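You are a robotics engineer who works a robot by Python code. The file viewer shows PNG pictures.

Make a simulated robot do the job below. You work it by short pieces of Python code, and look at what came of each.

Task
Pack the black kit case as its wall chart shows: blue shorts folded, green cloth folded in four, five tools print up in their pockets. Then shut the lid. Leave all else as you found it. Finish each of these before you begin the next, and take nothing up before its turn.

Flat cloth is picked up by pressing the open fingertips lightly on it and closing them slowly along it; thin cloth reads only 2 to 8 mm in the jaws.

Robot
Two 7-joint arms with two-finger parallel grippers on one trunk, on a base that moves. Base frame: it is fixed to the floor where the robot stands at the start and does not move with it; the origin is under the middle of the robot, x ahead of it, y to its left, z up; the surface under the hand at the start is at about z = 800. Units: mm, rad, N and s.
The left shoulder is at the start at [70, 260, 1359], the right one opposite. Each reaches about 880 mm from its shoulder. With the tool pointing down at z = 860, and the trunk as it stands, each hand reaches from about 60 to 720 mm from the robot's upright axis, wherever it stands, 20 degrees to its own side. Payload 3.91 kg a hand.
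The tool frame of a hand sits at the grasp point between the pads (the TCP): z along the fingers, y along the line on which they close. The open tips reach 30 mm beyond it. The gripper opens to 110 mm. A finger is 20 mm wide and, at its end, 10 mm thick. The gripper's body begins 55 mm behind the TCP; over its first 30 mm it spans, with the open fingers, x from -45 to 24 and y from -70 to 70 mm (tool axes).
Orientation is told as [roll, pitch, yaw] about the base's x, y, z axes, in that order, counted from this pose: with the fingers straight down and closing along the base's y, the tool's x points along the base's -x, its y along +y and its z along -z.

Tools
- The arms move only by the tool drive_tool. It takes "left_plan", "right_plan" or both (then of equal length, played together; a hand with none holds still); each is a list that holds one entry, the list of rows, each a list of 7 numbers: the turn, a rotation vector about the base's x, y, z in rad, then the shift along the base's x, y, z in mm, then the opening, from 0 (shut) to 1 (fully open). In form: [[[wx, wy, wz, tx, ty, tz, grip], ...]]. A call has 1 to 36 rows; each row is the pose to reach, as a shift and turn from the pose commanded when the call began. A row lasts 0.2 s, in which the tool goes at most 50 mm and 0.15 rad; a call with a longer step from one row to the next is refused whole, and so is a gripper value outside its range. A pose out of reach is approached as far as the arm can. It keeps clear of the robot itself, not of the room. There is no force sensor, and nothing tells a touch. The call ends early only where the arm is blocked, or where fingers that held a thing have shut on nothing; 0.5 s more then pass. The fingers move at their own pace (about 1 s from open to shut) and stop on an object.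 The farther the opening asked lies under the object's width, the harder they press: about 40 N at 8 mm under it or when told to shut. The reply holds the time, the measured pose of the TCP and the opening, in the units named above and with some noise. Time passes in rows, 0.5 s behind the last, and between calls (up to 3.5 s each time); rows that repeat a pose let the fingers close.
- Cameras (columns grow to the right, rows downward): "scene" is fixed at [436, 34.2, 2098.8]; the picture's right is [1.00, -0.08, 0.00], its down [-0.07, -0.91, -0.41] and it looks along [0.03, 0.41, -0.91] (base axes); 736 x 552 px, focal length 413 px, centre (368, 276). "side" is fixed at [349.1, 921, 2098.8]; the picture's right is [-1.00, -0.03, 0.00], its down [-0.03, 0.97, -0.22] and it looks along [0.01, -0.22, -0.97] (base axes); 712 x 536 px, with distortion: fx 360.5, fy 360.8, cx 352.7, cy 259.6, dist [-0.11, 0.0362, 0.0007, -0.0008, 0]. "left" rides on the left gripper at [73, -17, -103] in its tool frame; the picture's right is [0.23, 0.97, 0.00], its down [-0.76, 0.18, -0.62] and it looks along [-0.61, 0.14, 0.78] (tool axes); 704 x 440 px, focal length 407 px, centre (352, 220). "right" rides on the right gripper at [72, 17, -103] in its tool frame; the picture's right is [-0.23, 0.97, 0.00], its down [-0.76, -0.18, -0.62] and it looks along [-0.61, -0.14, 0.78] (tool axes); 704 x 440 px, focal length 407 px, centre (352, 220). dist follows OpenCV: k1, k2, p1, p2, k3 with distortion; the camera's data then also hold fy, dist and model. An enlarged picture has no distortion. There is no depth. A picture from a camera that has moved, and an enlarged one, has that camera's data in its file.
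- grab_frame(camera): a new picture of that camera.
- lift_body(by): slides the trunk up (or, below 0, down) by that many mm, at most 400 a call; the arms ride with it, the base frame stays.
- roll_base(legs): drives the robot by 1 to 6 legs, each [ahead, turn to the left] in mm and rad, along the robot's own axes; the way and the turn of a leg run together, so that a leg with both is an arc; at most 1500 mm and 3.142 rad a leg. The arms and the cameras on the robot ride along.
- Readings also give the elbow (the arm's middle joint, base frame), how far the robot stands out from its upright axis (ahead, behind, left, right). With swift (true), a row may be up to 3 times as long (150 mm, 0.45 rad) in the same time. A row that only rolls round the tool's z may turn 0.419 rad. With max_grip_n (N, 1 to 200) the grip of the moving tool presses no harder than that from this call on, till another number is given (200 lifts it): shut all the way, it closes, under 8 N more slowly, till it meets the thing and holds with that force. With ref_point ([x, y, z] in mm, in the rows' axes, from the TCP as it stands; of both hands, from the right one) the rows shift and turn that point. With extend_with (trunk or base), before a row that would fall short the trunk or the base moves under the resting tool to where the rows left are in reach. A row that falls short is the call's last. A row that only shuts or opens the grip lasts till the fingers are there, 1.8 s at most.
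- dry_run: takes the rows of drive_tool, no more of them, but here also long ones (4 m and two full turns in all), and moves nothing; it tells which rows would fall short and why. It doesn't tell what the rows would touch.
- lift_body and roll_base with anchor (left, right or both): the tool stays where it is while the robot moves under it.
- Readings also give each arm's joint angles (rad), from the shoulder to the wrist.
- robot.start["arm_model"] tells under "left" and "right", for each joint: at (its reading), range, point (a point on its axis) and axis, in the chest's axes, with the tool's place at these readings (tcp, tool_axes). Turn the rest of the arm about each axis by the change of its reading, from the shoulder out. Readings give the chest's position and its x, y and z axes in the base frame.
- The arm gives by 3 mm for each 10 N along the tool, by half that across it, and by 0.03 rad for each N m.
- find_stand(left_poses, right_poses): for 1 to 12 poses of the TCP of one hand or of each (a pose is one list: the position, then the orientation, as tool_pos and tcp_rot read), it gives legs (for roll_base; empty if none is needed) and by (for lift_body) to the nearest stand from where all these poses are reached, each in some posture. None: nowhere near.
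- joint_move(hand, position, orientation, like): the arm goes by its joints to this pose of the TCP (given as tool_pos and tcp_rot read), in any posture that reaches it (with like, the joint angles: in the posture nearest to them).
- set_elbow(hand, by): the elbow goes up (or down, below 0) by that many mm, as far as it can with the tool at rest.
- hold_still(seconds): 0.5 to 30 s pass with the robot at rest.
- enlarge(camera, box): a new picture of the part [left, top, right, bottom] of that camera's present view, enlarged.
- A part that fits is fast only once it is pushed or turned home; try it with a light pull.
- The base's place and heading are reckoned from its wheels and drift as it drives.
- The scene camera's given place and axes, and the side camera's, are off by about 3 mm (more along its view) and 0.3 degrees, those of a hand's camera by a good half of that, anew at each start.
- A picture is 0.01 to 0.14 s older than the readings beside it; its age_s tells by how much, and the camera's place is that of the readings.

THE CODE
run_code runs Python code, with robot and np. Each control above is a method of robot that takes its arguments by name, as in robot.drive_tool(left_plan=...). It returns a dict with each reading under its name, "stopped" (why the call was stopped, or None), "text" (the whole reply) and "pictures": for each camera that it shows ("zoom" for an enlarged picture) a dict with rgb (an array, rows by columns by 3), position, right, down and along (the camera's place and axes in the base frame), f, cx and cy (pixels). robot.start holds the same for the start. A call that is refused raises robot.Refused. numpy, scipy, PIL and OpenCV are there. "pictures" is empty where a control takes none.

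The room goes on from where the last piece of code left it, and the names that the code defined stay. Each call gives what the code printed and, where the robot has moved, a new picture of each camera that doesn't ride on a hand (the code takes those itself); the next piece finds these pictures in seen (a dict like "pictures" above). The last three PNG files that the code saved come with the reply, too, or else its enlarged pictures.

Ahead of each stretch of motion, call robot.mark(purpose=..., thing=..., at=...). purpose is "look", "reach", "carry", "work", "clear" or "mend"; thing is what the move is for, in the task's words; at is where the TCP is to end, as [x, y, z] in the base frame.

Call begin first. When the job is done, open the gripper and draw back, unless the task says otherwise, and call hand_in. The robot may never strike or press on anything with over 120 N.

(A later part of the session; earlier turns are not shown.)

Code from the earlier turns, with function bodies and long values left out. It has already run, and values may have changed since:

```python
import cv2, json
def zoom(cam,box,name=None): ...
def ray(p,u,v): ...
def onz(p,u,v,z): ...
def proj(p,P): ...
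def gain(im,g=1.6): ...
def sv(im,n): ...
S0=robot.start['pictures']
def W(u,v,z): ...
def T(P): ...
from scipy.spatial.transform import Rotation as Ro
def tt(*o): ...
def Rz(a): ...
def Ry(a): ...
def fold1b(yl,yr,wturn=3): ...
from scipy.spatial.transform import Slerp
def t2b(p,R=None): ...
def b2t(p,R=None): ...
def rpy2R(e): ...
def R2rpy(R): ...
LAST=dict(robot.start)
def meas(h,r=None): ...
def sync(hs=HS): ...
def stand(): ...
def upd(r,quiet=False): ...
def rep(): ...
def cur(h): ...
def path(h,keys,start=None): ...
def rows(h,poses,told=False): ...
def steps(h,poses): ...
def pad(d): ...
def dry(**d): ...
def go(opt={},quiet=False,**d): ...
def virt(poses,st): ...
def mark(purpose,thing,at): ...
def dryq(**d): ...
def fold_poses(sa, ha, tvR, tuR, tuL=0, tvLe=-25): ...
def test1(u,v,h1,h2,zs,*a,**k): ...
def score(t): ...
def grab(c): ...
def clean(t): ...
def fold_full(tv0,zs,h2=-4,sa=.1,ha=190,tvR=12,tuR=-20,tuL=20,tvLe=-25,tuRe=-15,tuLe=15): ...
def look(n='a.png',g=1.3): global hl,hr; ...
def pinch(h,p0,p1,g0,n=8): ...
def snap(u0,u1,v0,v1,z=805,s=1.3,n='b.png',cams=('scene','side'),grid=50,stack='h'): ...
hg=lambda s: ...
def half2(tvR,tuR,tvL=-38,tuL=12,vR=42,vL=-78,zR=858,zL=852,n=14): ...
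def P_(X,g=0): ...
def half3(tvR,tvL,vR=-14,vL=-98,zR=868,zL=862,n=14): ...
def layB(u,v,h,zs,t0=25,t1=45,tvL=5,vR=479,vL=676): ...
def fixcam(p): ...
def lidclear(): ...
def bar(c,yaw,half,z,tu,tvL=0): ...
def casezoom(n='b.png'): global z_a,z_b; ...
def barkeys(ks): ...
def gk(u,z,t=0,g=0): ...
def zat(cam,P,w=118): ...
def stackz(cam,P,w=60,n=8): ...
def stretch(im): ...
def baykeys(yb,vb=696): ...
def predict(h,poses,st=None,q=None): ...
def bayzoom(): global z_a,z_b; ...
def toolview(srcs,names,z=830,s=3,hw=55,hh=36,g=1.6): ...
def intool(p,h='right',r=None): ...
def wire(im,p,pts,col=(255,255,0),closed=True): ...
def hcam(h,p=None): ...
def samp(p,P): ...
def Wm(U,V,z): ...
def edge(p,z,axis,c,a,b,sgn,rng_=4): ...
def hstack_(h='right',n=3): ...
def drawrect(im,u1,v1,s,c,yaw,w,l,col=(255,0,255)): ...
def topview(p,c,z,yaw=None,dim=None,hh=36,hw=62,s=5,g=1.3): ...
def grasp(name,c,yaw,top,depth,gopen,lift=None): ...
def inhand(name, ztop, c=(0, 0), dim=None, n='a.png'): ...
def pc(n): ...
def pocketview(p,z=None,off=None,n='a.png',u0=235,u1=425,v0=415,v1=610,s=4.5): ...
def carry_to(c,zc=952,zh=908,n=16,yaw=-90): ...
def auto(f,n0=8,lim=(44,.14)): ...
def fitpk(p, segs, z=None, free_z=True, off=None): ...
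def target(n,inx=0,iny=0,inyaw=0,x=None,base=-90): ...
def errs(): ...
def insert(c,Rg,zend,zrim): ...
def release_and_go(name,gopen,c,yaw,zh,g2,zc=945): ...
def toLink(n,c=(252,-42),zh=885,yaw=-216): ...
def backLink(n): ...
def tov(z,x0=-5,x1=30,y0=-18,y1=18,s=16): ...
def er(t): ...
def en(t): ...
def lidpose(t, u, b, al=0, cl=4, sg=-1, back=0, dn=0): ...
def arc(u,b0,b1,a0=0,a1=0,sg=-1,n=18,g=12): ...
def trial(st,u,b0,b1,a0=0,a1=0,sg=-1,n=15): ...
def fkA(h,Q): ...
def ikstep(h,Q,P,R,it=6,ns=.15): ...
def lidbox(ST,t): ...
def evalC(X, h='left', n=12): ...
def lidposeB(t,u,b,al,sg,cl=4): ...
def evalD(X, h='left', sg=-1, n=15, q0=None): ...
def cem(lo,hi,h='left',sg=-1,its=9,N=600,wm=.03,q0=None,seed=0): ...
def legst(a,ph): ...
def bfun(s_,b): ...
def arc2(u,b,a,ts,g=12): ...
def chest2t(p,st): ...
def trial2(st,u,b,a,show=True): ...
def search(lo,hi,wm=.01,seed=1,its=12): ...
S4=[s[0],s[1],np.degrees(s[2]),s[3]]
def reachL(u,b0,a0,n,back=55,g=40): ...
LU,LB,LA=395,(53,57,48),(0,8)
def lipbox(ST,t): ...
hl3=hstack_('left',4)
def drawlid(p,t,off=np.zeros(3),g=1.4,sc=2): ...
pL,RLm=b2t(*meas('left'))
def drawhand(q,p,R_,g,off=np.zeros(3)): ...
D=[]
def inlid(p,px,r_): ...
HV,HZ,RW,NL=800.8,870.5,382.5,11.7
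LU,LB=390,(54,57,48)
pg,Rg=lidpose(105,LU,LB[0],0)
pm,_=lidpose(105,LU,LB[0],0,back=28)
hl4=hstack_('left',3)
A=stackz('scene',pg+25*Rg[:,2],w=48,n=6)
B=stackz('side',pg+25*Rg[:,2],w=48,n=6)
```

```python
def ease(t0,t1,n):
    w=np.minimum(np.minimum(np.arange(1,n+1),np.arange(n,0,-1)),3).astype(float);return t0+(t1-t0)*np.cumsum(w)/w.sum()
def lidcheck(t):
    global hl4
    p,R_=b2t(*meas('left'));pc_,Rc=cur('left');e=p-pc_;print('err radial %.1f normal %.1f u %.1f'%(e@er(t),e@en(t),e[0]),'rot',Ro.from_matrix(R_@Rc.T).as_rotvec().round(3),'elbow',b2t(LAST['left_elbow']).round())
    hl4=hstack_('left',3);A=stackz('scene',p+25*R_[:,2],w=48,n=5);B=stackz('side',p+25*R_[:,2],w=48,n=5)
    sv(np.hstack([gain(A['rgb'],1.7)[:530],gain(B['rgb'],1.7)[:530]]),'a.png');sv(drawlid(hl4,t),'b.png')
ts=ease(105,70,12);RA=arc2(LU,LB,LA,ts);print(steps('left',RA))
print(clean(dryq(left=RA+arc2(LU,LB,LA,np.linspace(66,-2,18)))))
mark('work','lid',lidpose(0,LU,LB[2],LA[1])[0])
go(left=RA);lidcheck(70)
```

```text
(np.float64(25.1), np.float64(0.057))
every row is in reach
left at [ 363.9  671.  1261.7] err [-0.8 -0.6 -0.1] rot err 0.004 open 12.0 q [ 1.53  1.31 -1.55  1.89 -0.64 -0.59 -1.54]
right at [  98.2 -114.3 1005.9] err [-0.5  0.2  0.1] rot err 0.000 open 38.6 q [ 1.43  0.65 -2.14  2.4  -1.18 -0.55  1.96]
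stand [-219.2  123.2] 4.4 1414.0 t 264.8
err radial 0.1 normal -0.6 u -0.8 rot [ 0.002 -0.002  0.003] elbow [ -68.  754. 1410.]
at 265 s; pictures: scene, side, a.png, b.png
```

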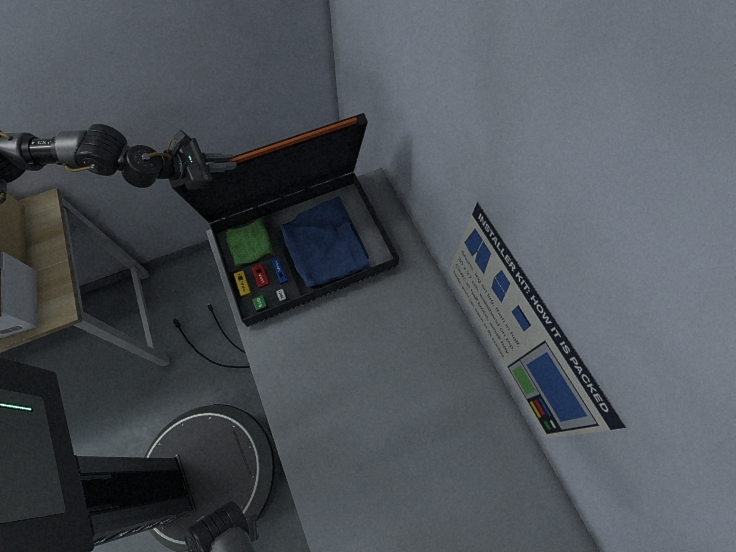

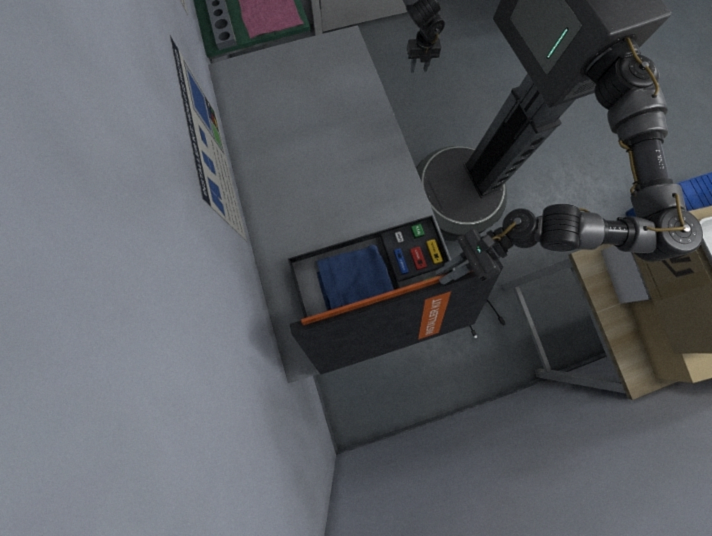

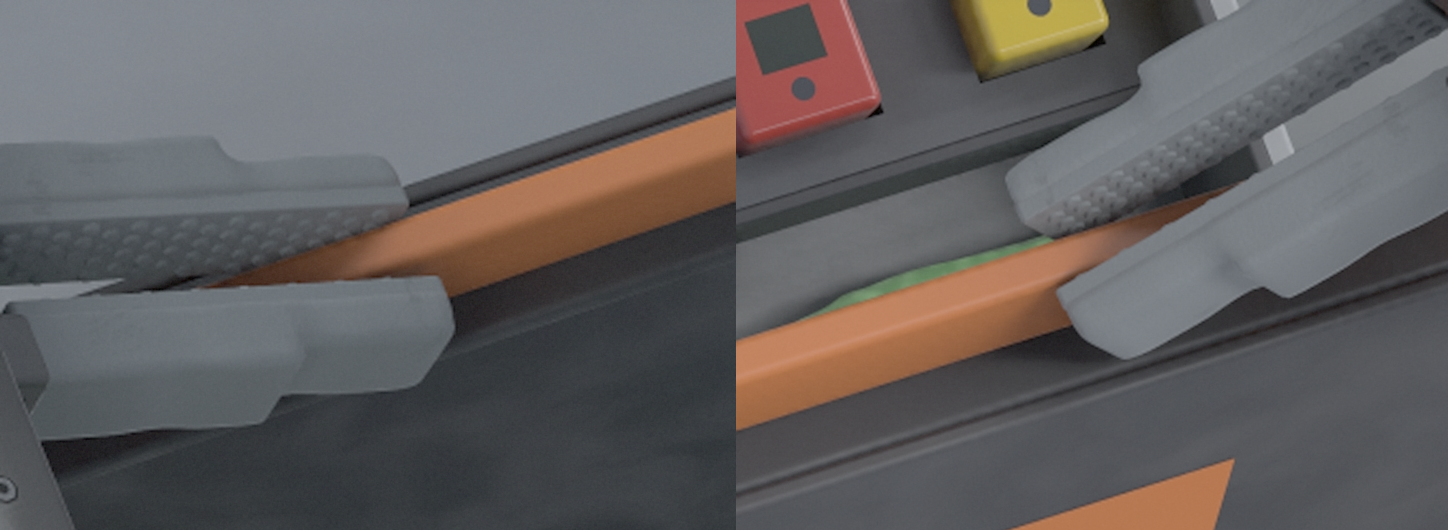

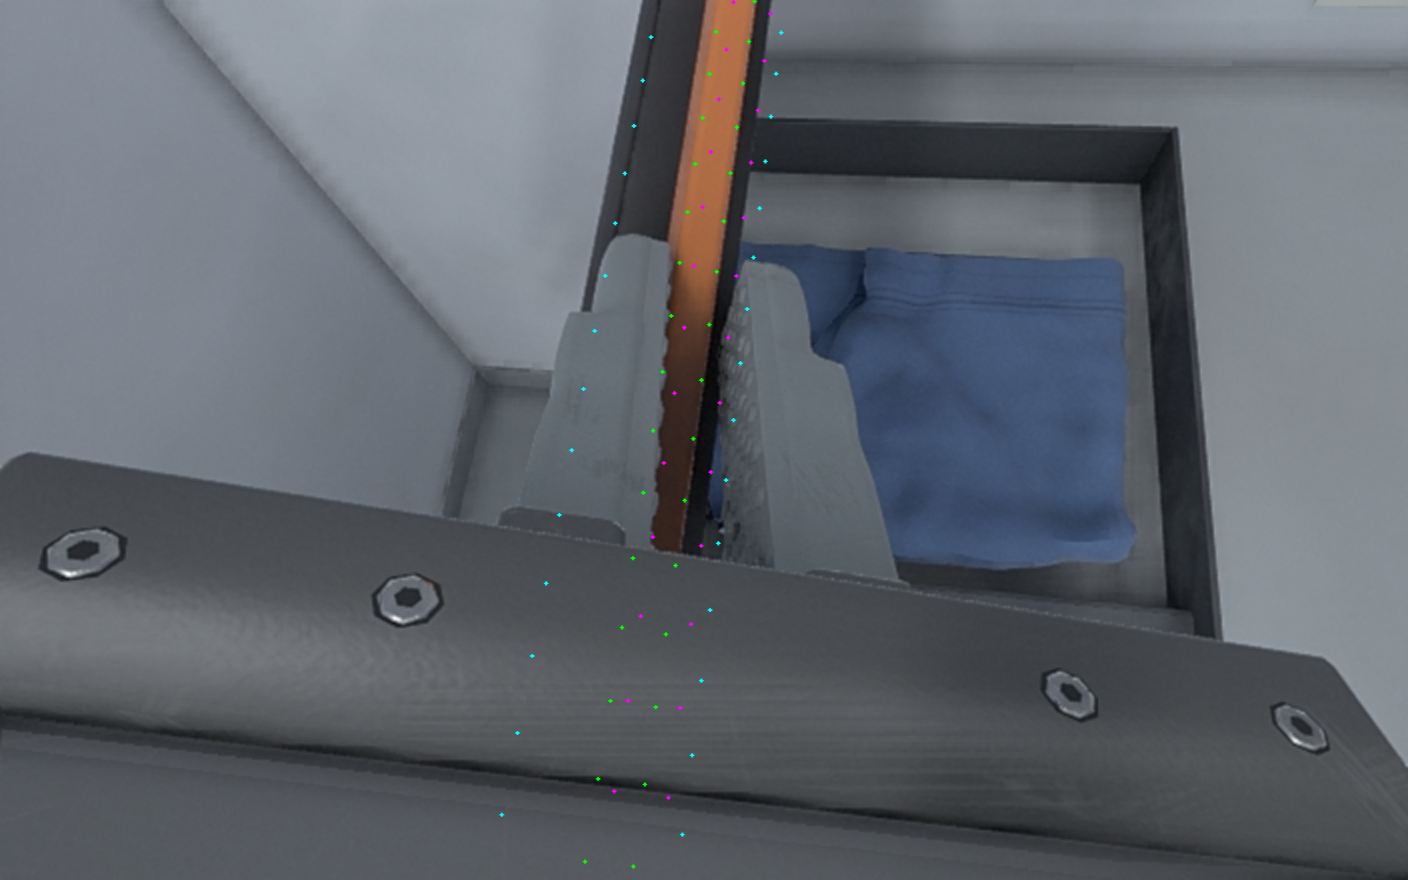

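```python
ts=ease(70,5,19);RA=arc2(LU,LB,LA,ts);print(steps('left',RA))
t=clean(dryq(left=RA+arc2(LU,LB,LA,np.linspace(3,-2,4))));print(t);assert 'every row' in t
go(left=RA);lidcheck(5)
```

```text
(np.float64(27.6), np.float64(0.064))
every row is in reach
left at [366.8 387.4 920.5] err [-0.4 -0.4 -0.5] rot err 0.004 open 12.2 q [ 0.96  0.03 -2.06  0.89 -0.97 -1.63 -1.25]
right at [  98.5 -114.6 1005.9] err [-0.2 -0.2  0.1] rot err 0.000 open 38.6 q [ 1.43  0.65 -2.14  2.4  -1.18 -0.55  1.96]
stand [-219.2  123.2] 4.4 1414.8 t 268.9
err radial 0.3 normal -0.5 u -0.4 rot [0.003 0.    0.002] elbow [ 132.  396. 1185.]
at 269 s; pictures: scene, side, a.png, b.png
```

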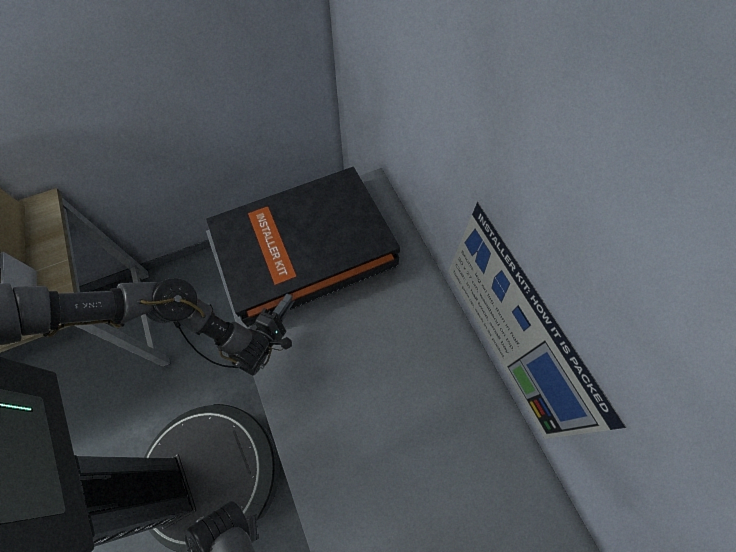

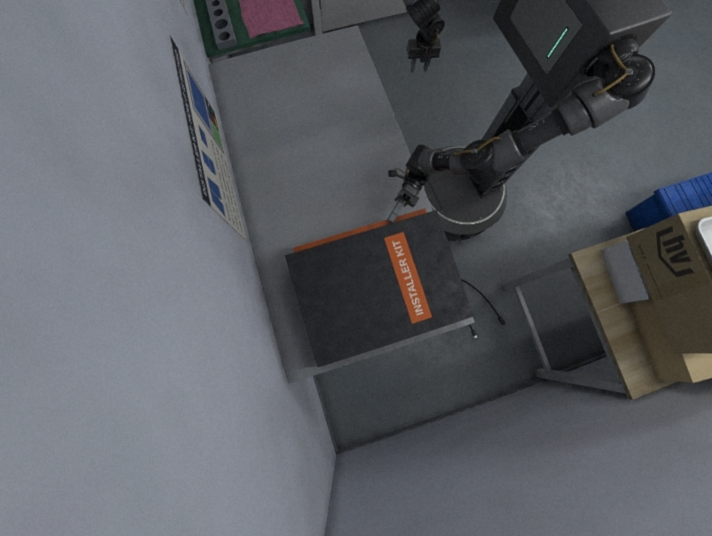

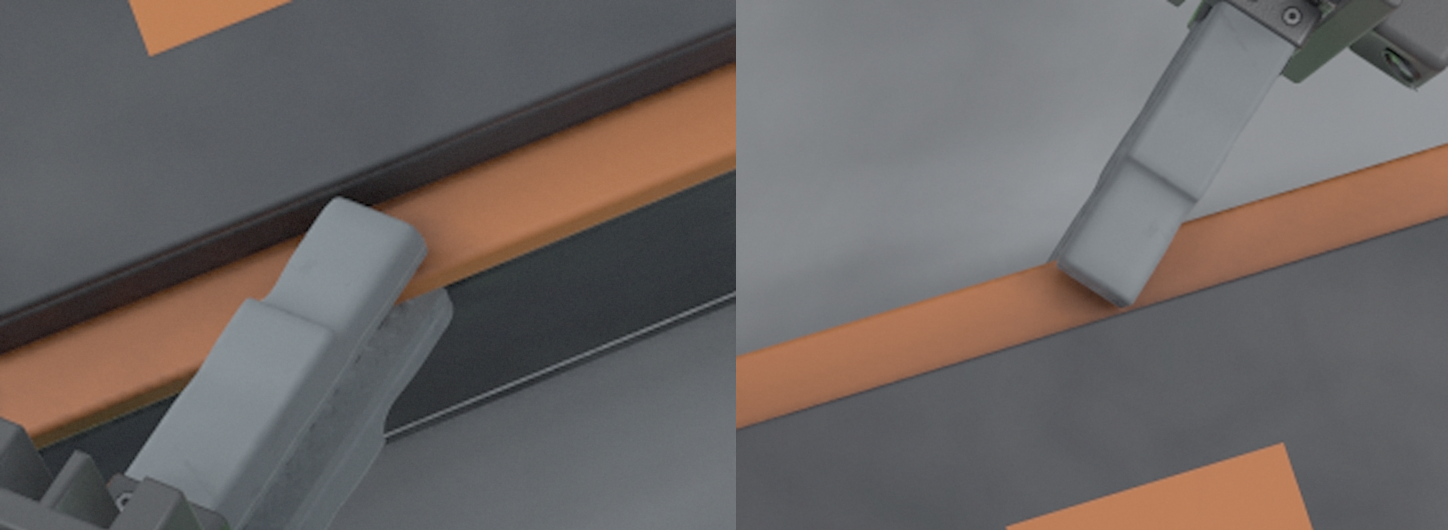

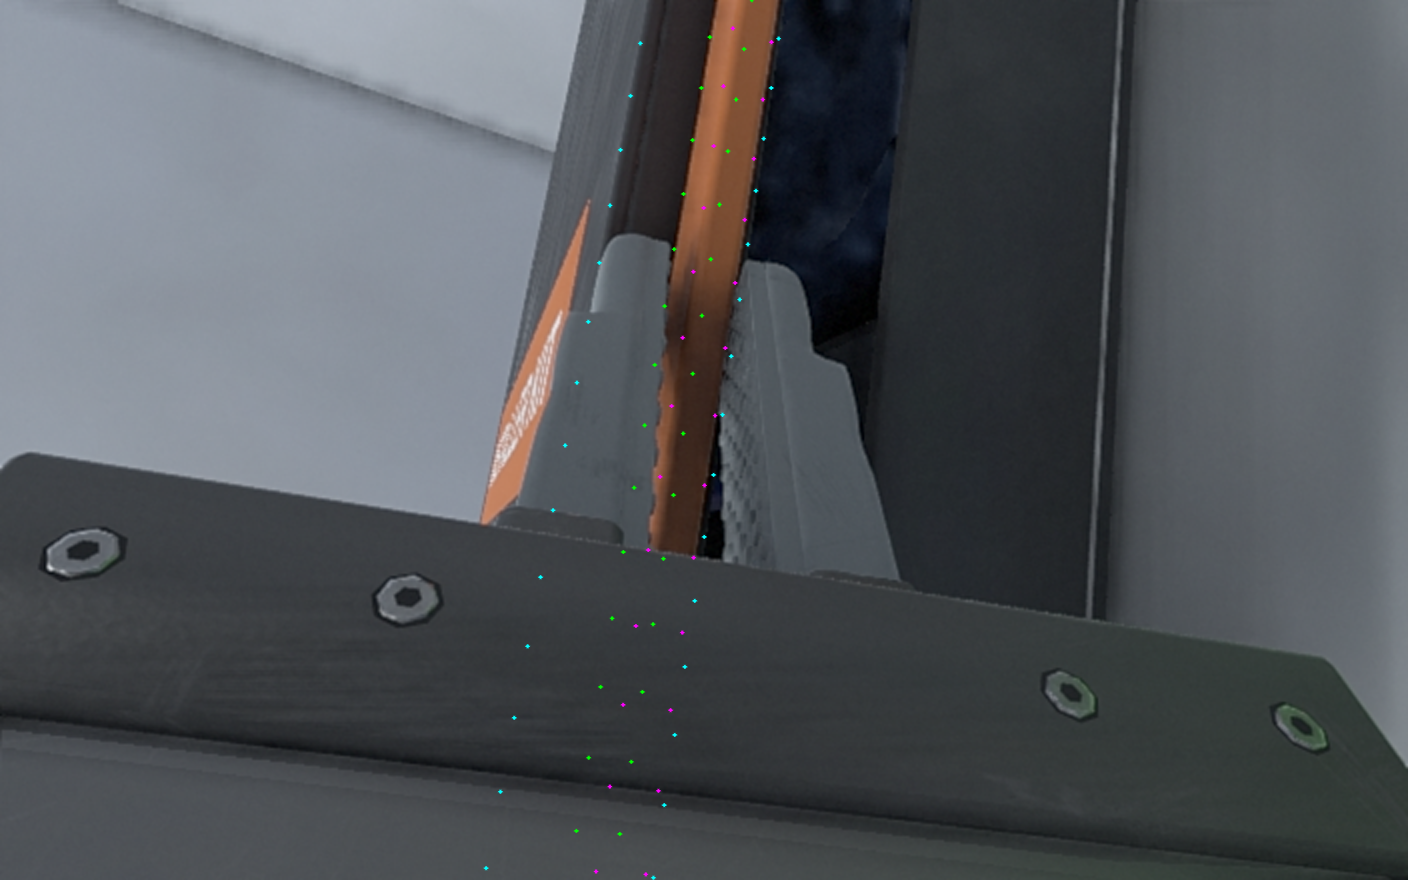

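```python
RA=arc2(LU,LB,LA,[4,2.7,1.5,.6,0,-.4,-.7])
go(left=RA);lidcheck(0)
p,R_=b2t(*meas('left'));tip=p+30*R_[:,2];print('tip',tip.round(1),'n',(tip[2]-HZ).round(1))
```

```text
left at [367.4 384.3 883. ] err [-0.3 -0.   3.1] rot err 0.007 open 12.8 q [ 0.85 -0.12 -2.26  0.52 -0.74 -1.45 -1.42]
right at [  97.5 -114.9 1006. ] err [-1.1 -0.5  0.2] rot err 0.002 open 38.6 q [ 1.43  0.65 -2.14  2.4  -1.18 -0.55  1.96]
stand [-219.2  123.2] 4.4 1414.9 t 270.6
err radial 0.0 normal 3.1 u -0.3 rot [ 0.006 -0.002 -0.002] elbow [ 103.  339. 1154.]
tip [389.8 404.2 880.6] n 10.1
at 271 s; pictures: scene, side, a.png, b.png
```

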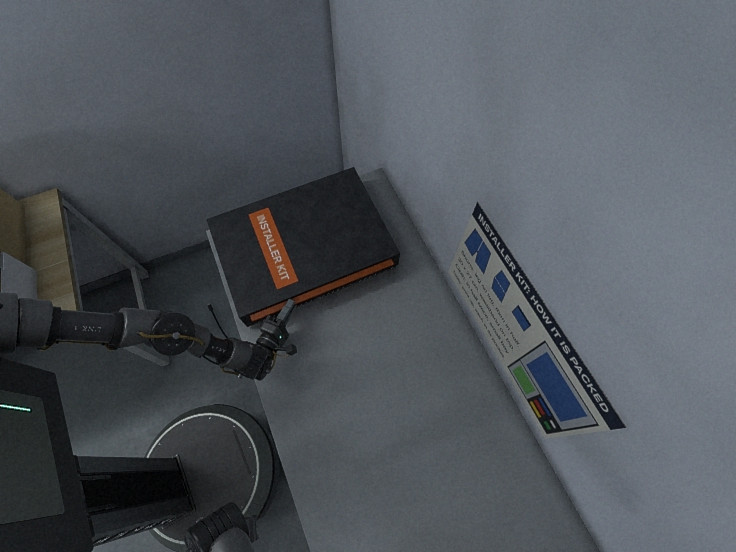

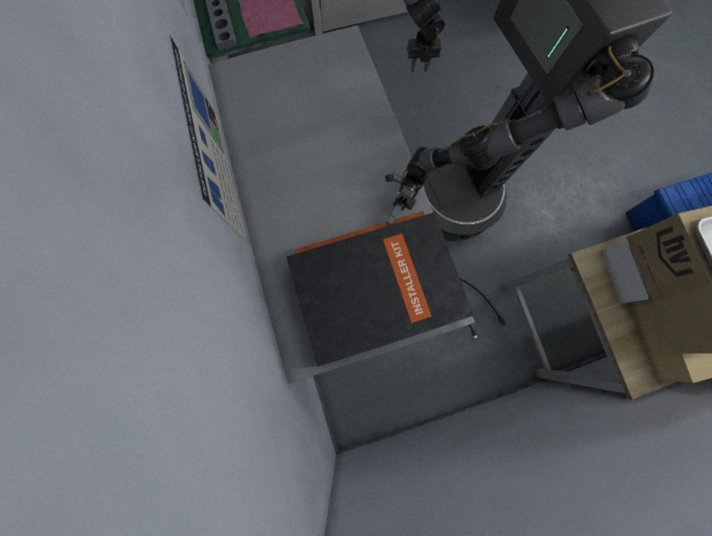

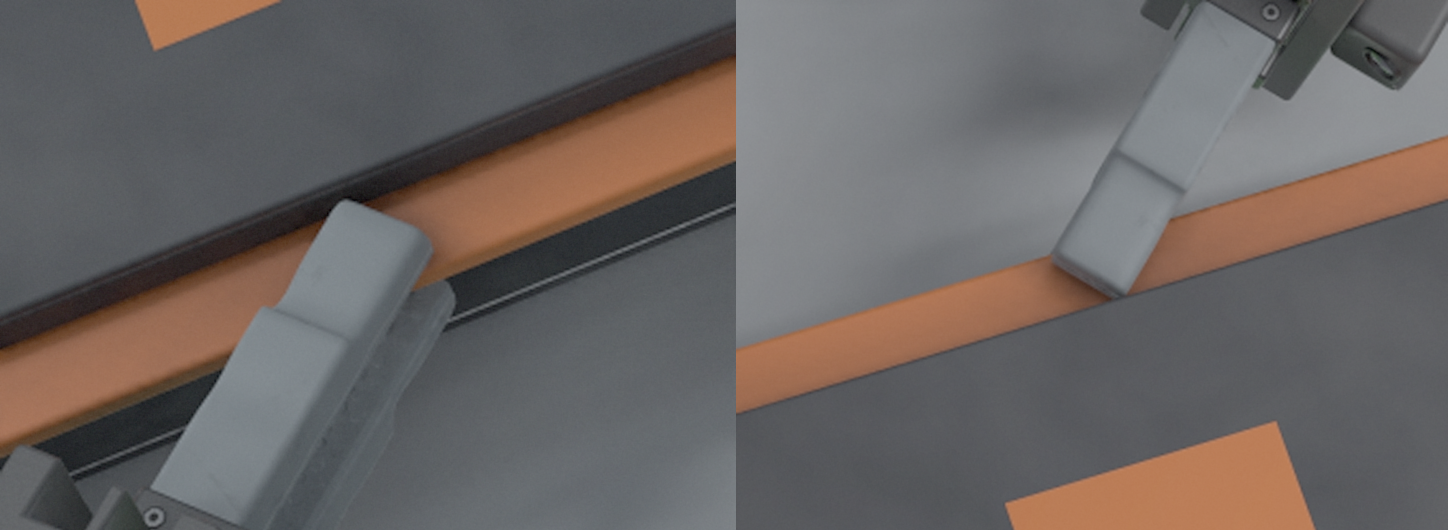

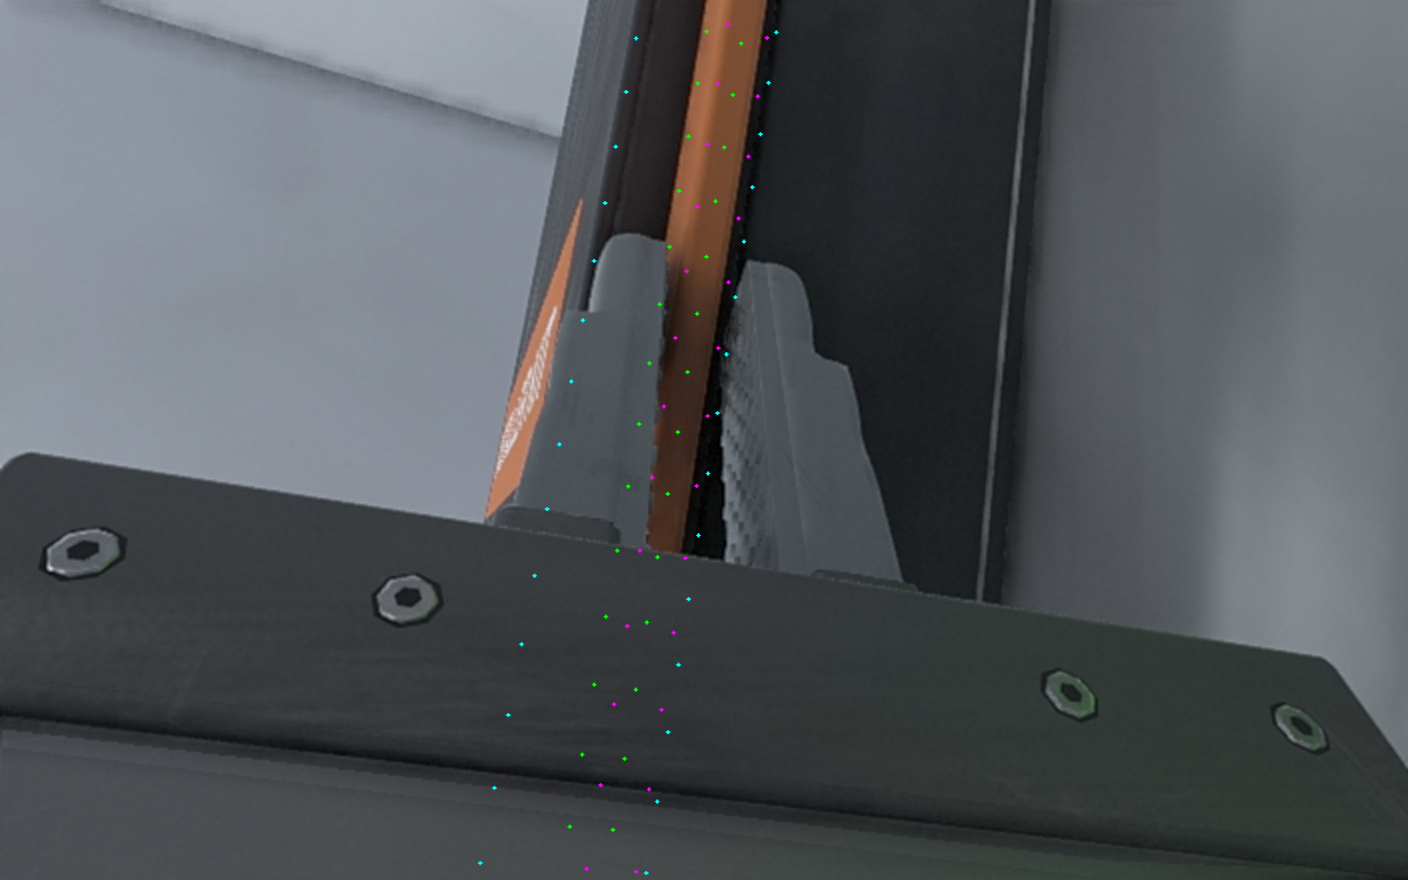

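```python
zs=[zoom('left',[320,20,440,95]) for _ in range(8)];z1=np.mean([z['rgb'] for z in zs],0)
S1=stackz('scene',(760,415,870),w=40,n=10);S2=stackz('scene',(230,415,870),w=40,n=10);S3=stackz('scene',(230,790,880),w=40,n=10)
sv(gain(z1,2.4),'a.png');sv(np.hstack([gain(S1['rgb'],2.4),gain(S2['rgb'],2.4)]),'b.png')
B1=stackz('side',(760,415,900),w=40,n=6);B2=stackz('side',(760,790,900),w=40,n=6);S4_=stackz('scene',(760,790,900),w=40,n=6)
sv(np.vstack([np.hstack([gain(B1['rgb'],2)[:530,:700],gain(B2['rgb'],2)[:530,:700]]),np.hstack([gain(S4_['rgb'],2)[:530,:700],gain(S3['rgb'],2)[:530,:700]])]),'c.png')
```

```text
at 271 s; pictures: a.png, b.png, c.png
```

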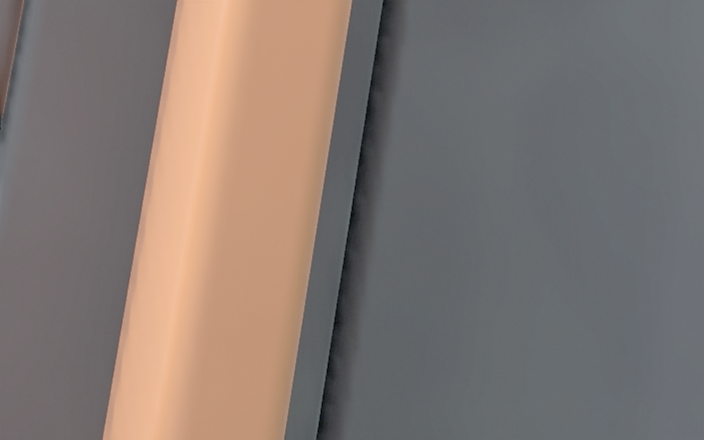

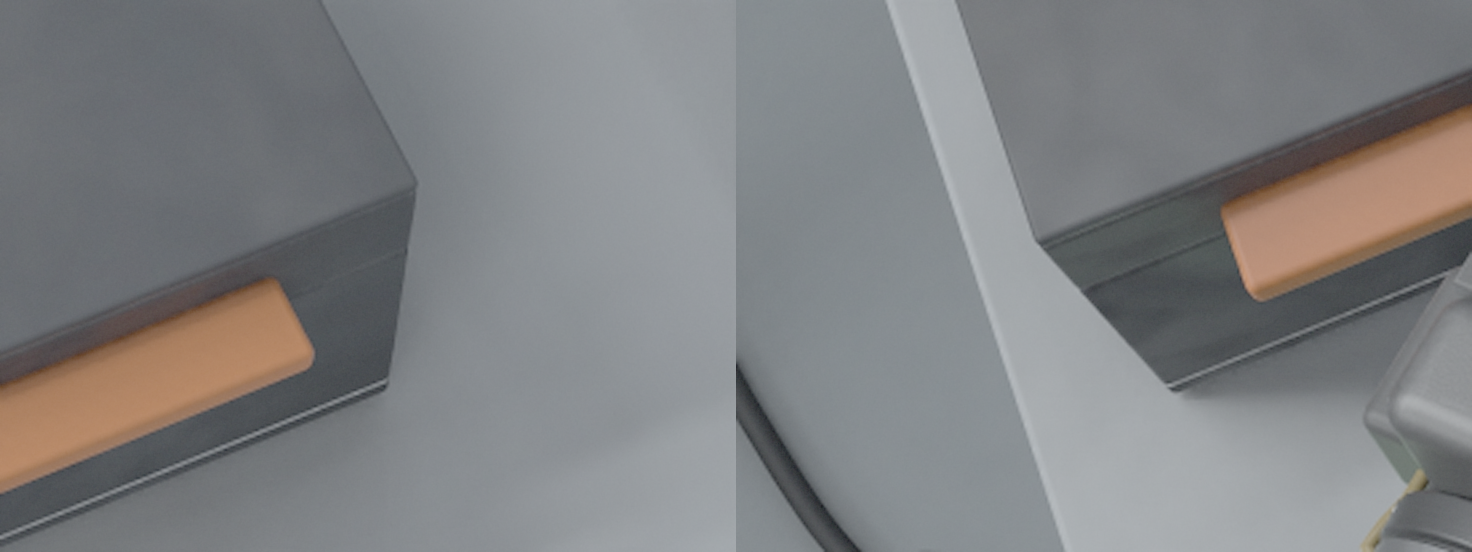

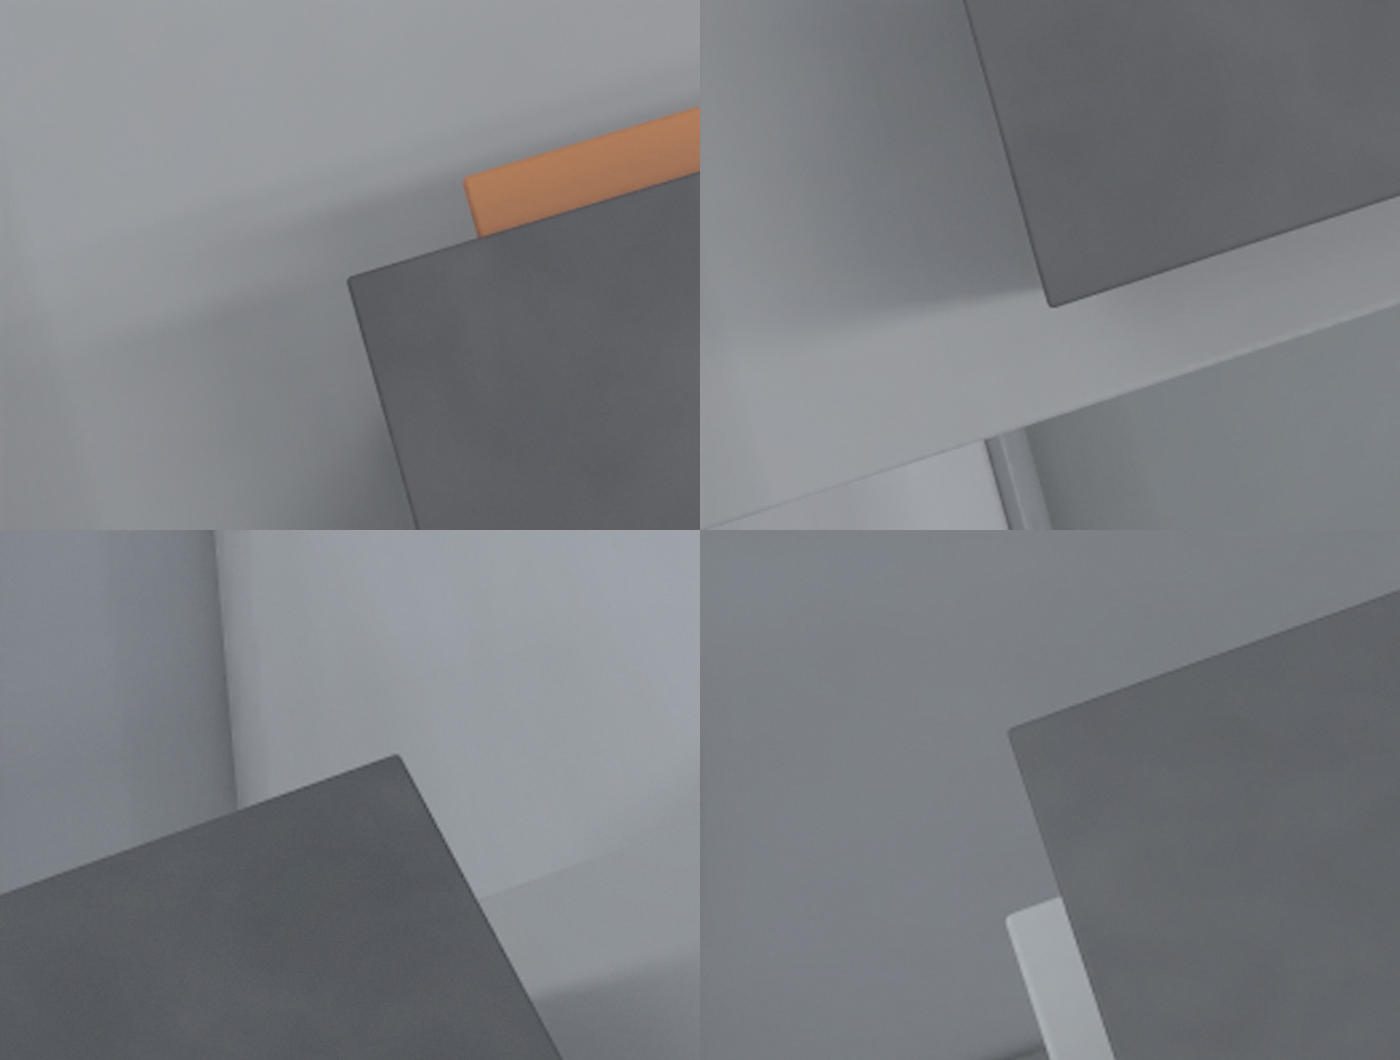

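```python
p0,R0=lidpose(0,LU,LB[2],LA[1],back=1);p1,_=lidpose(0,LU,LB[2],LA[1],back=50)
for pe,Re in(((240,300,1020),Rz(np.radians(-15))@Ro.from_rotvec(R0[:,0]*0).as_matrix()@R0),):
    ax=np.cross(R0[:,2],[0,0,-1.]);ax/=np.linalg.norm(ax);Re=Rz(np.radians(-15))@Ro.from_rotvec(ax*np.radians(25)).as_matrix()@R0
    RL=[(p0,R0,26)]+path('left',[(1,p0,R0,28),(4,p1,R0,36),(7,(290,318,940),Slerp([0,1],Ro.from_matrix([R0,Re]))(.4).as_matrix(),60),(11,pe,Re,80)],start=(p0,R0,26))
    t=clean(dryq(left=RL));print(t,steps('left',RL))
assert 'every row' in t
mark('clear','lid',pe)
go(left=RL)
S1=stackz('scene',(760,415,870),w=40,n=8);S2=stackz('scene',(230,415,870),w=40,n=8)
sv(np.hstack([gain(S1['rgb'],2.4),gain(S2['rgb'],2.4)]),'b.png');look()
```

```text
every row is in reach (np.float64(26.9), np.float64(0.076))
left at [ 238.8  300.  1020.5] err [-1.2  0.   0.5] rot err 0.006 open 79.8 q [ 0.66  0.38 -1.35  1.98 -0.8  -2.   -2.2 ]
right at [  97.9 -114.5 1006. ] err [-0.8 -0.1  0.2] rot err 0.000 open 38.6 q [ 1.43  0.65 -2.14  2.4  -1.18 -0.55  1.96]
stand [-219.2  123.2] 4.4 1414.5 t 273.7
at 274 s; pictures: scene, side, b.png, a.png
```

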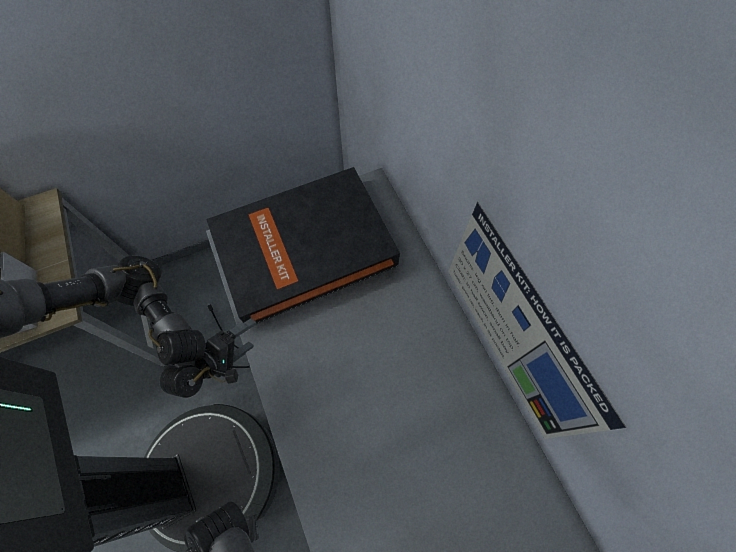

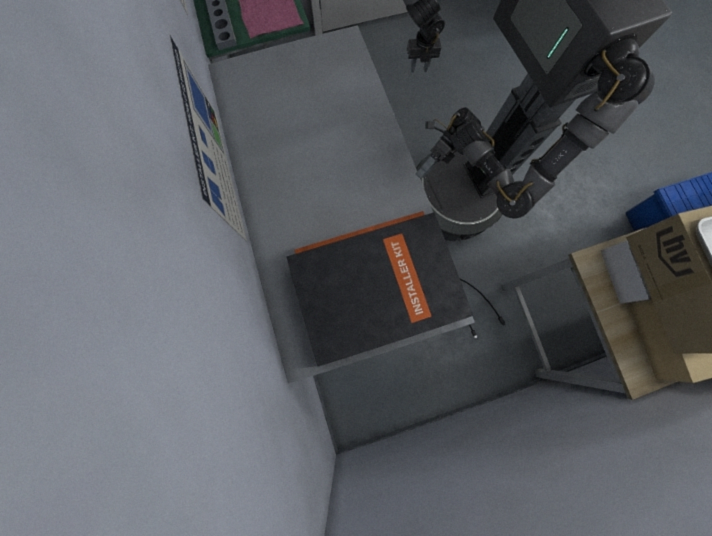

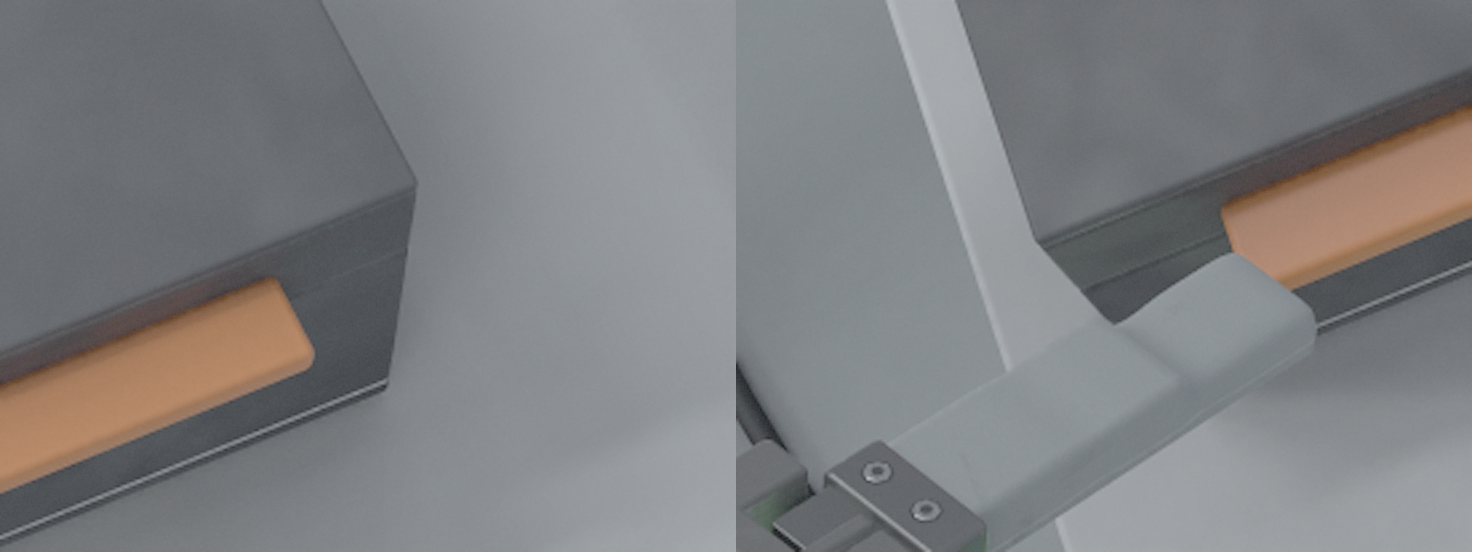

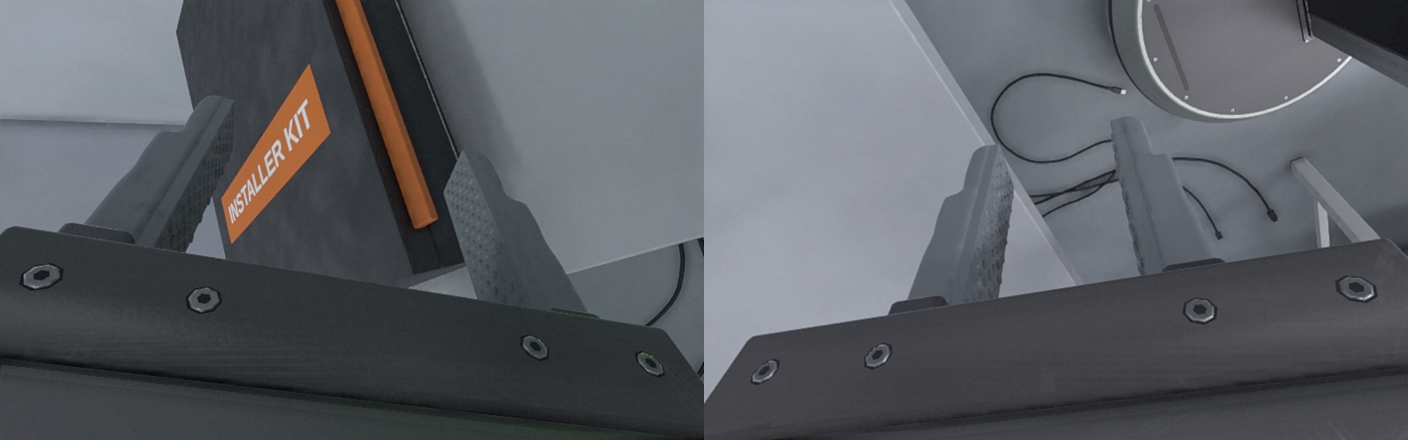

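```python
sv(np.vstack([np.hstack([gain(S0[c]['rgb'],1.3)[:536,:712],gain(grab(c)['rgb'],1.3)[:536,:712]]) for c in('scene','side')]),'a.png')
```

```text
at 274 s; pictures: a.png
```

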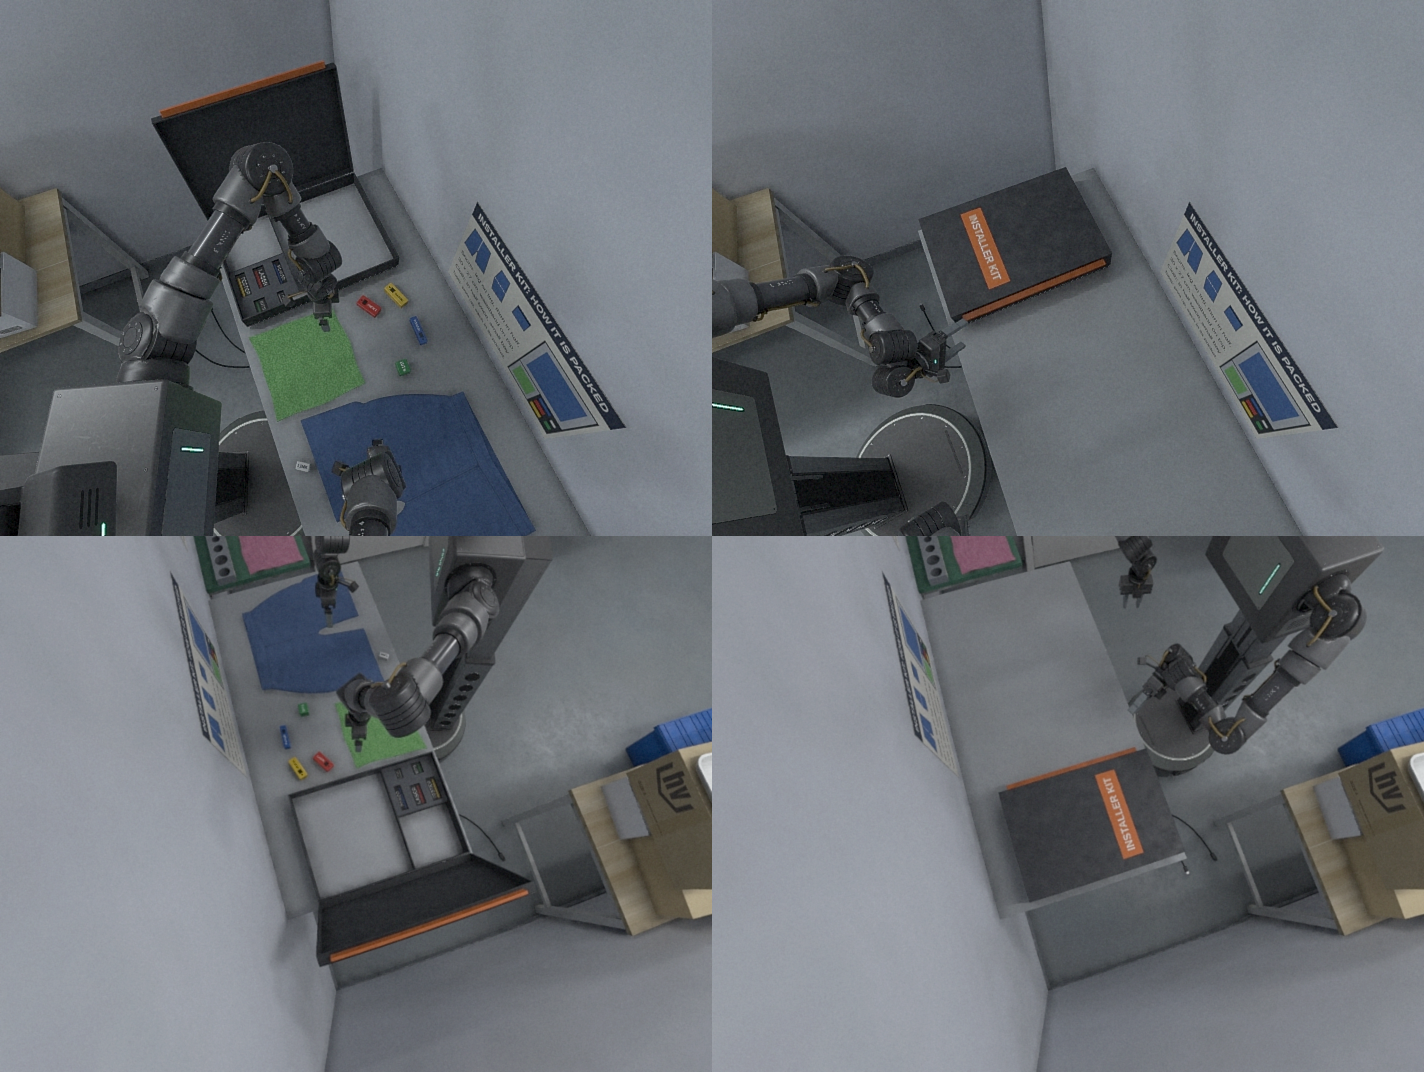

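Request:
hand_in()

```text
Handed in.
```

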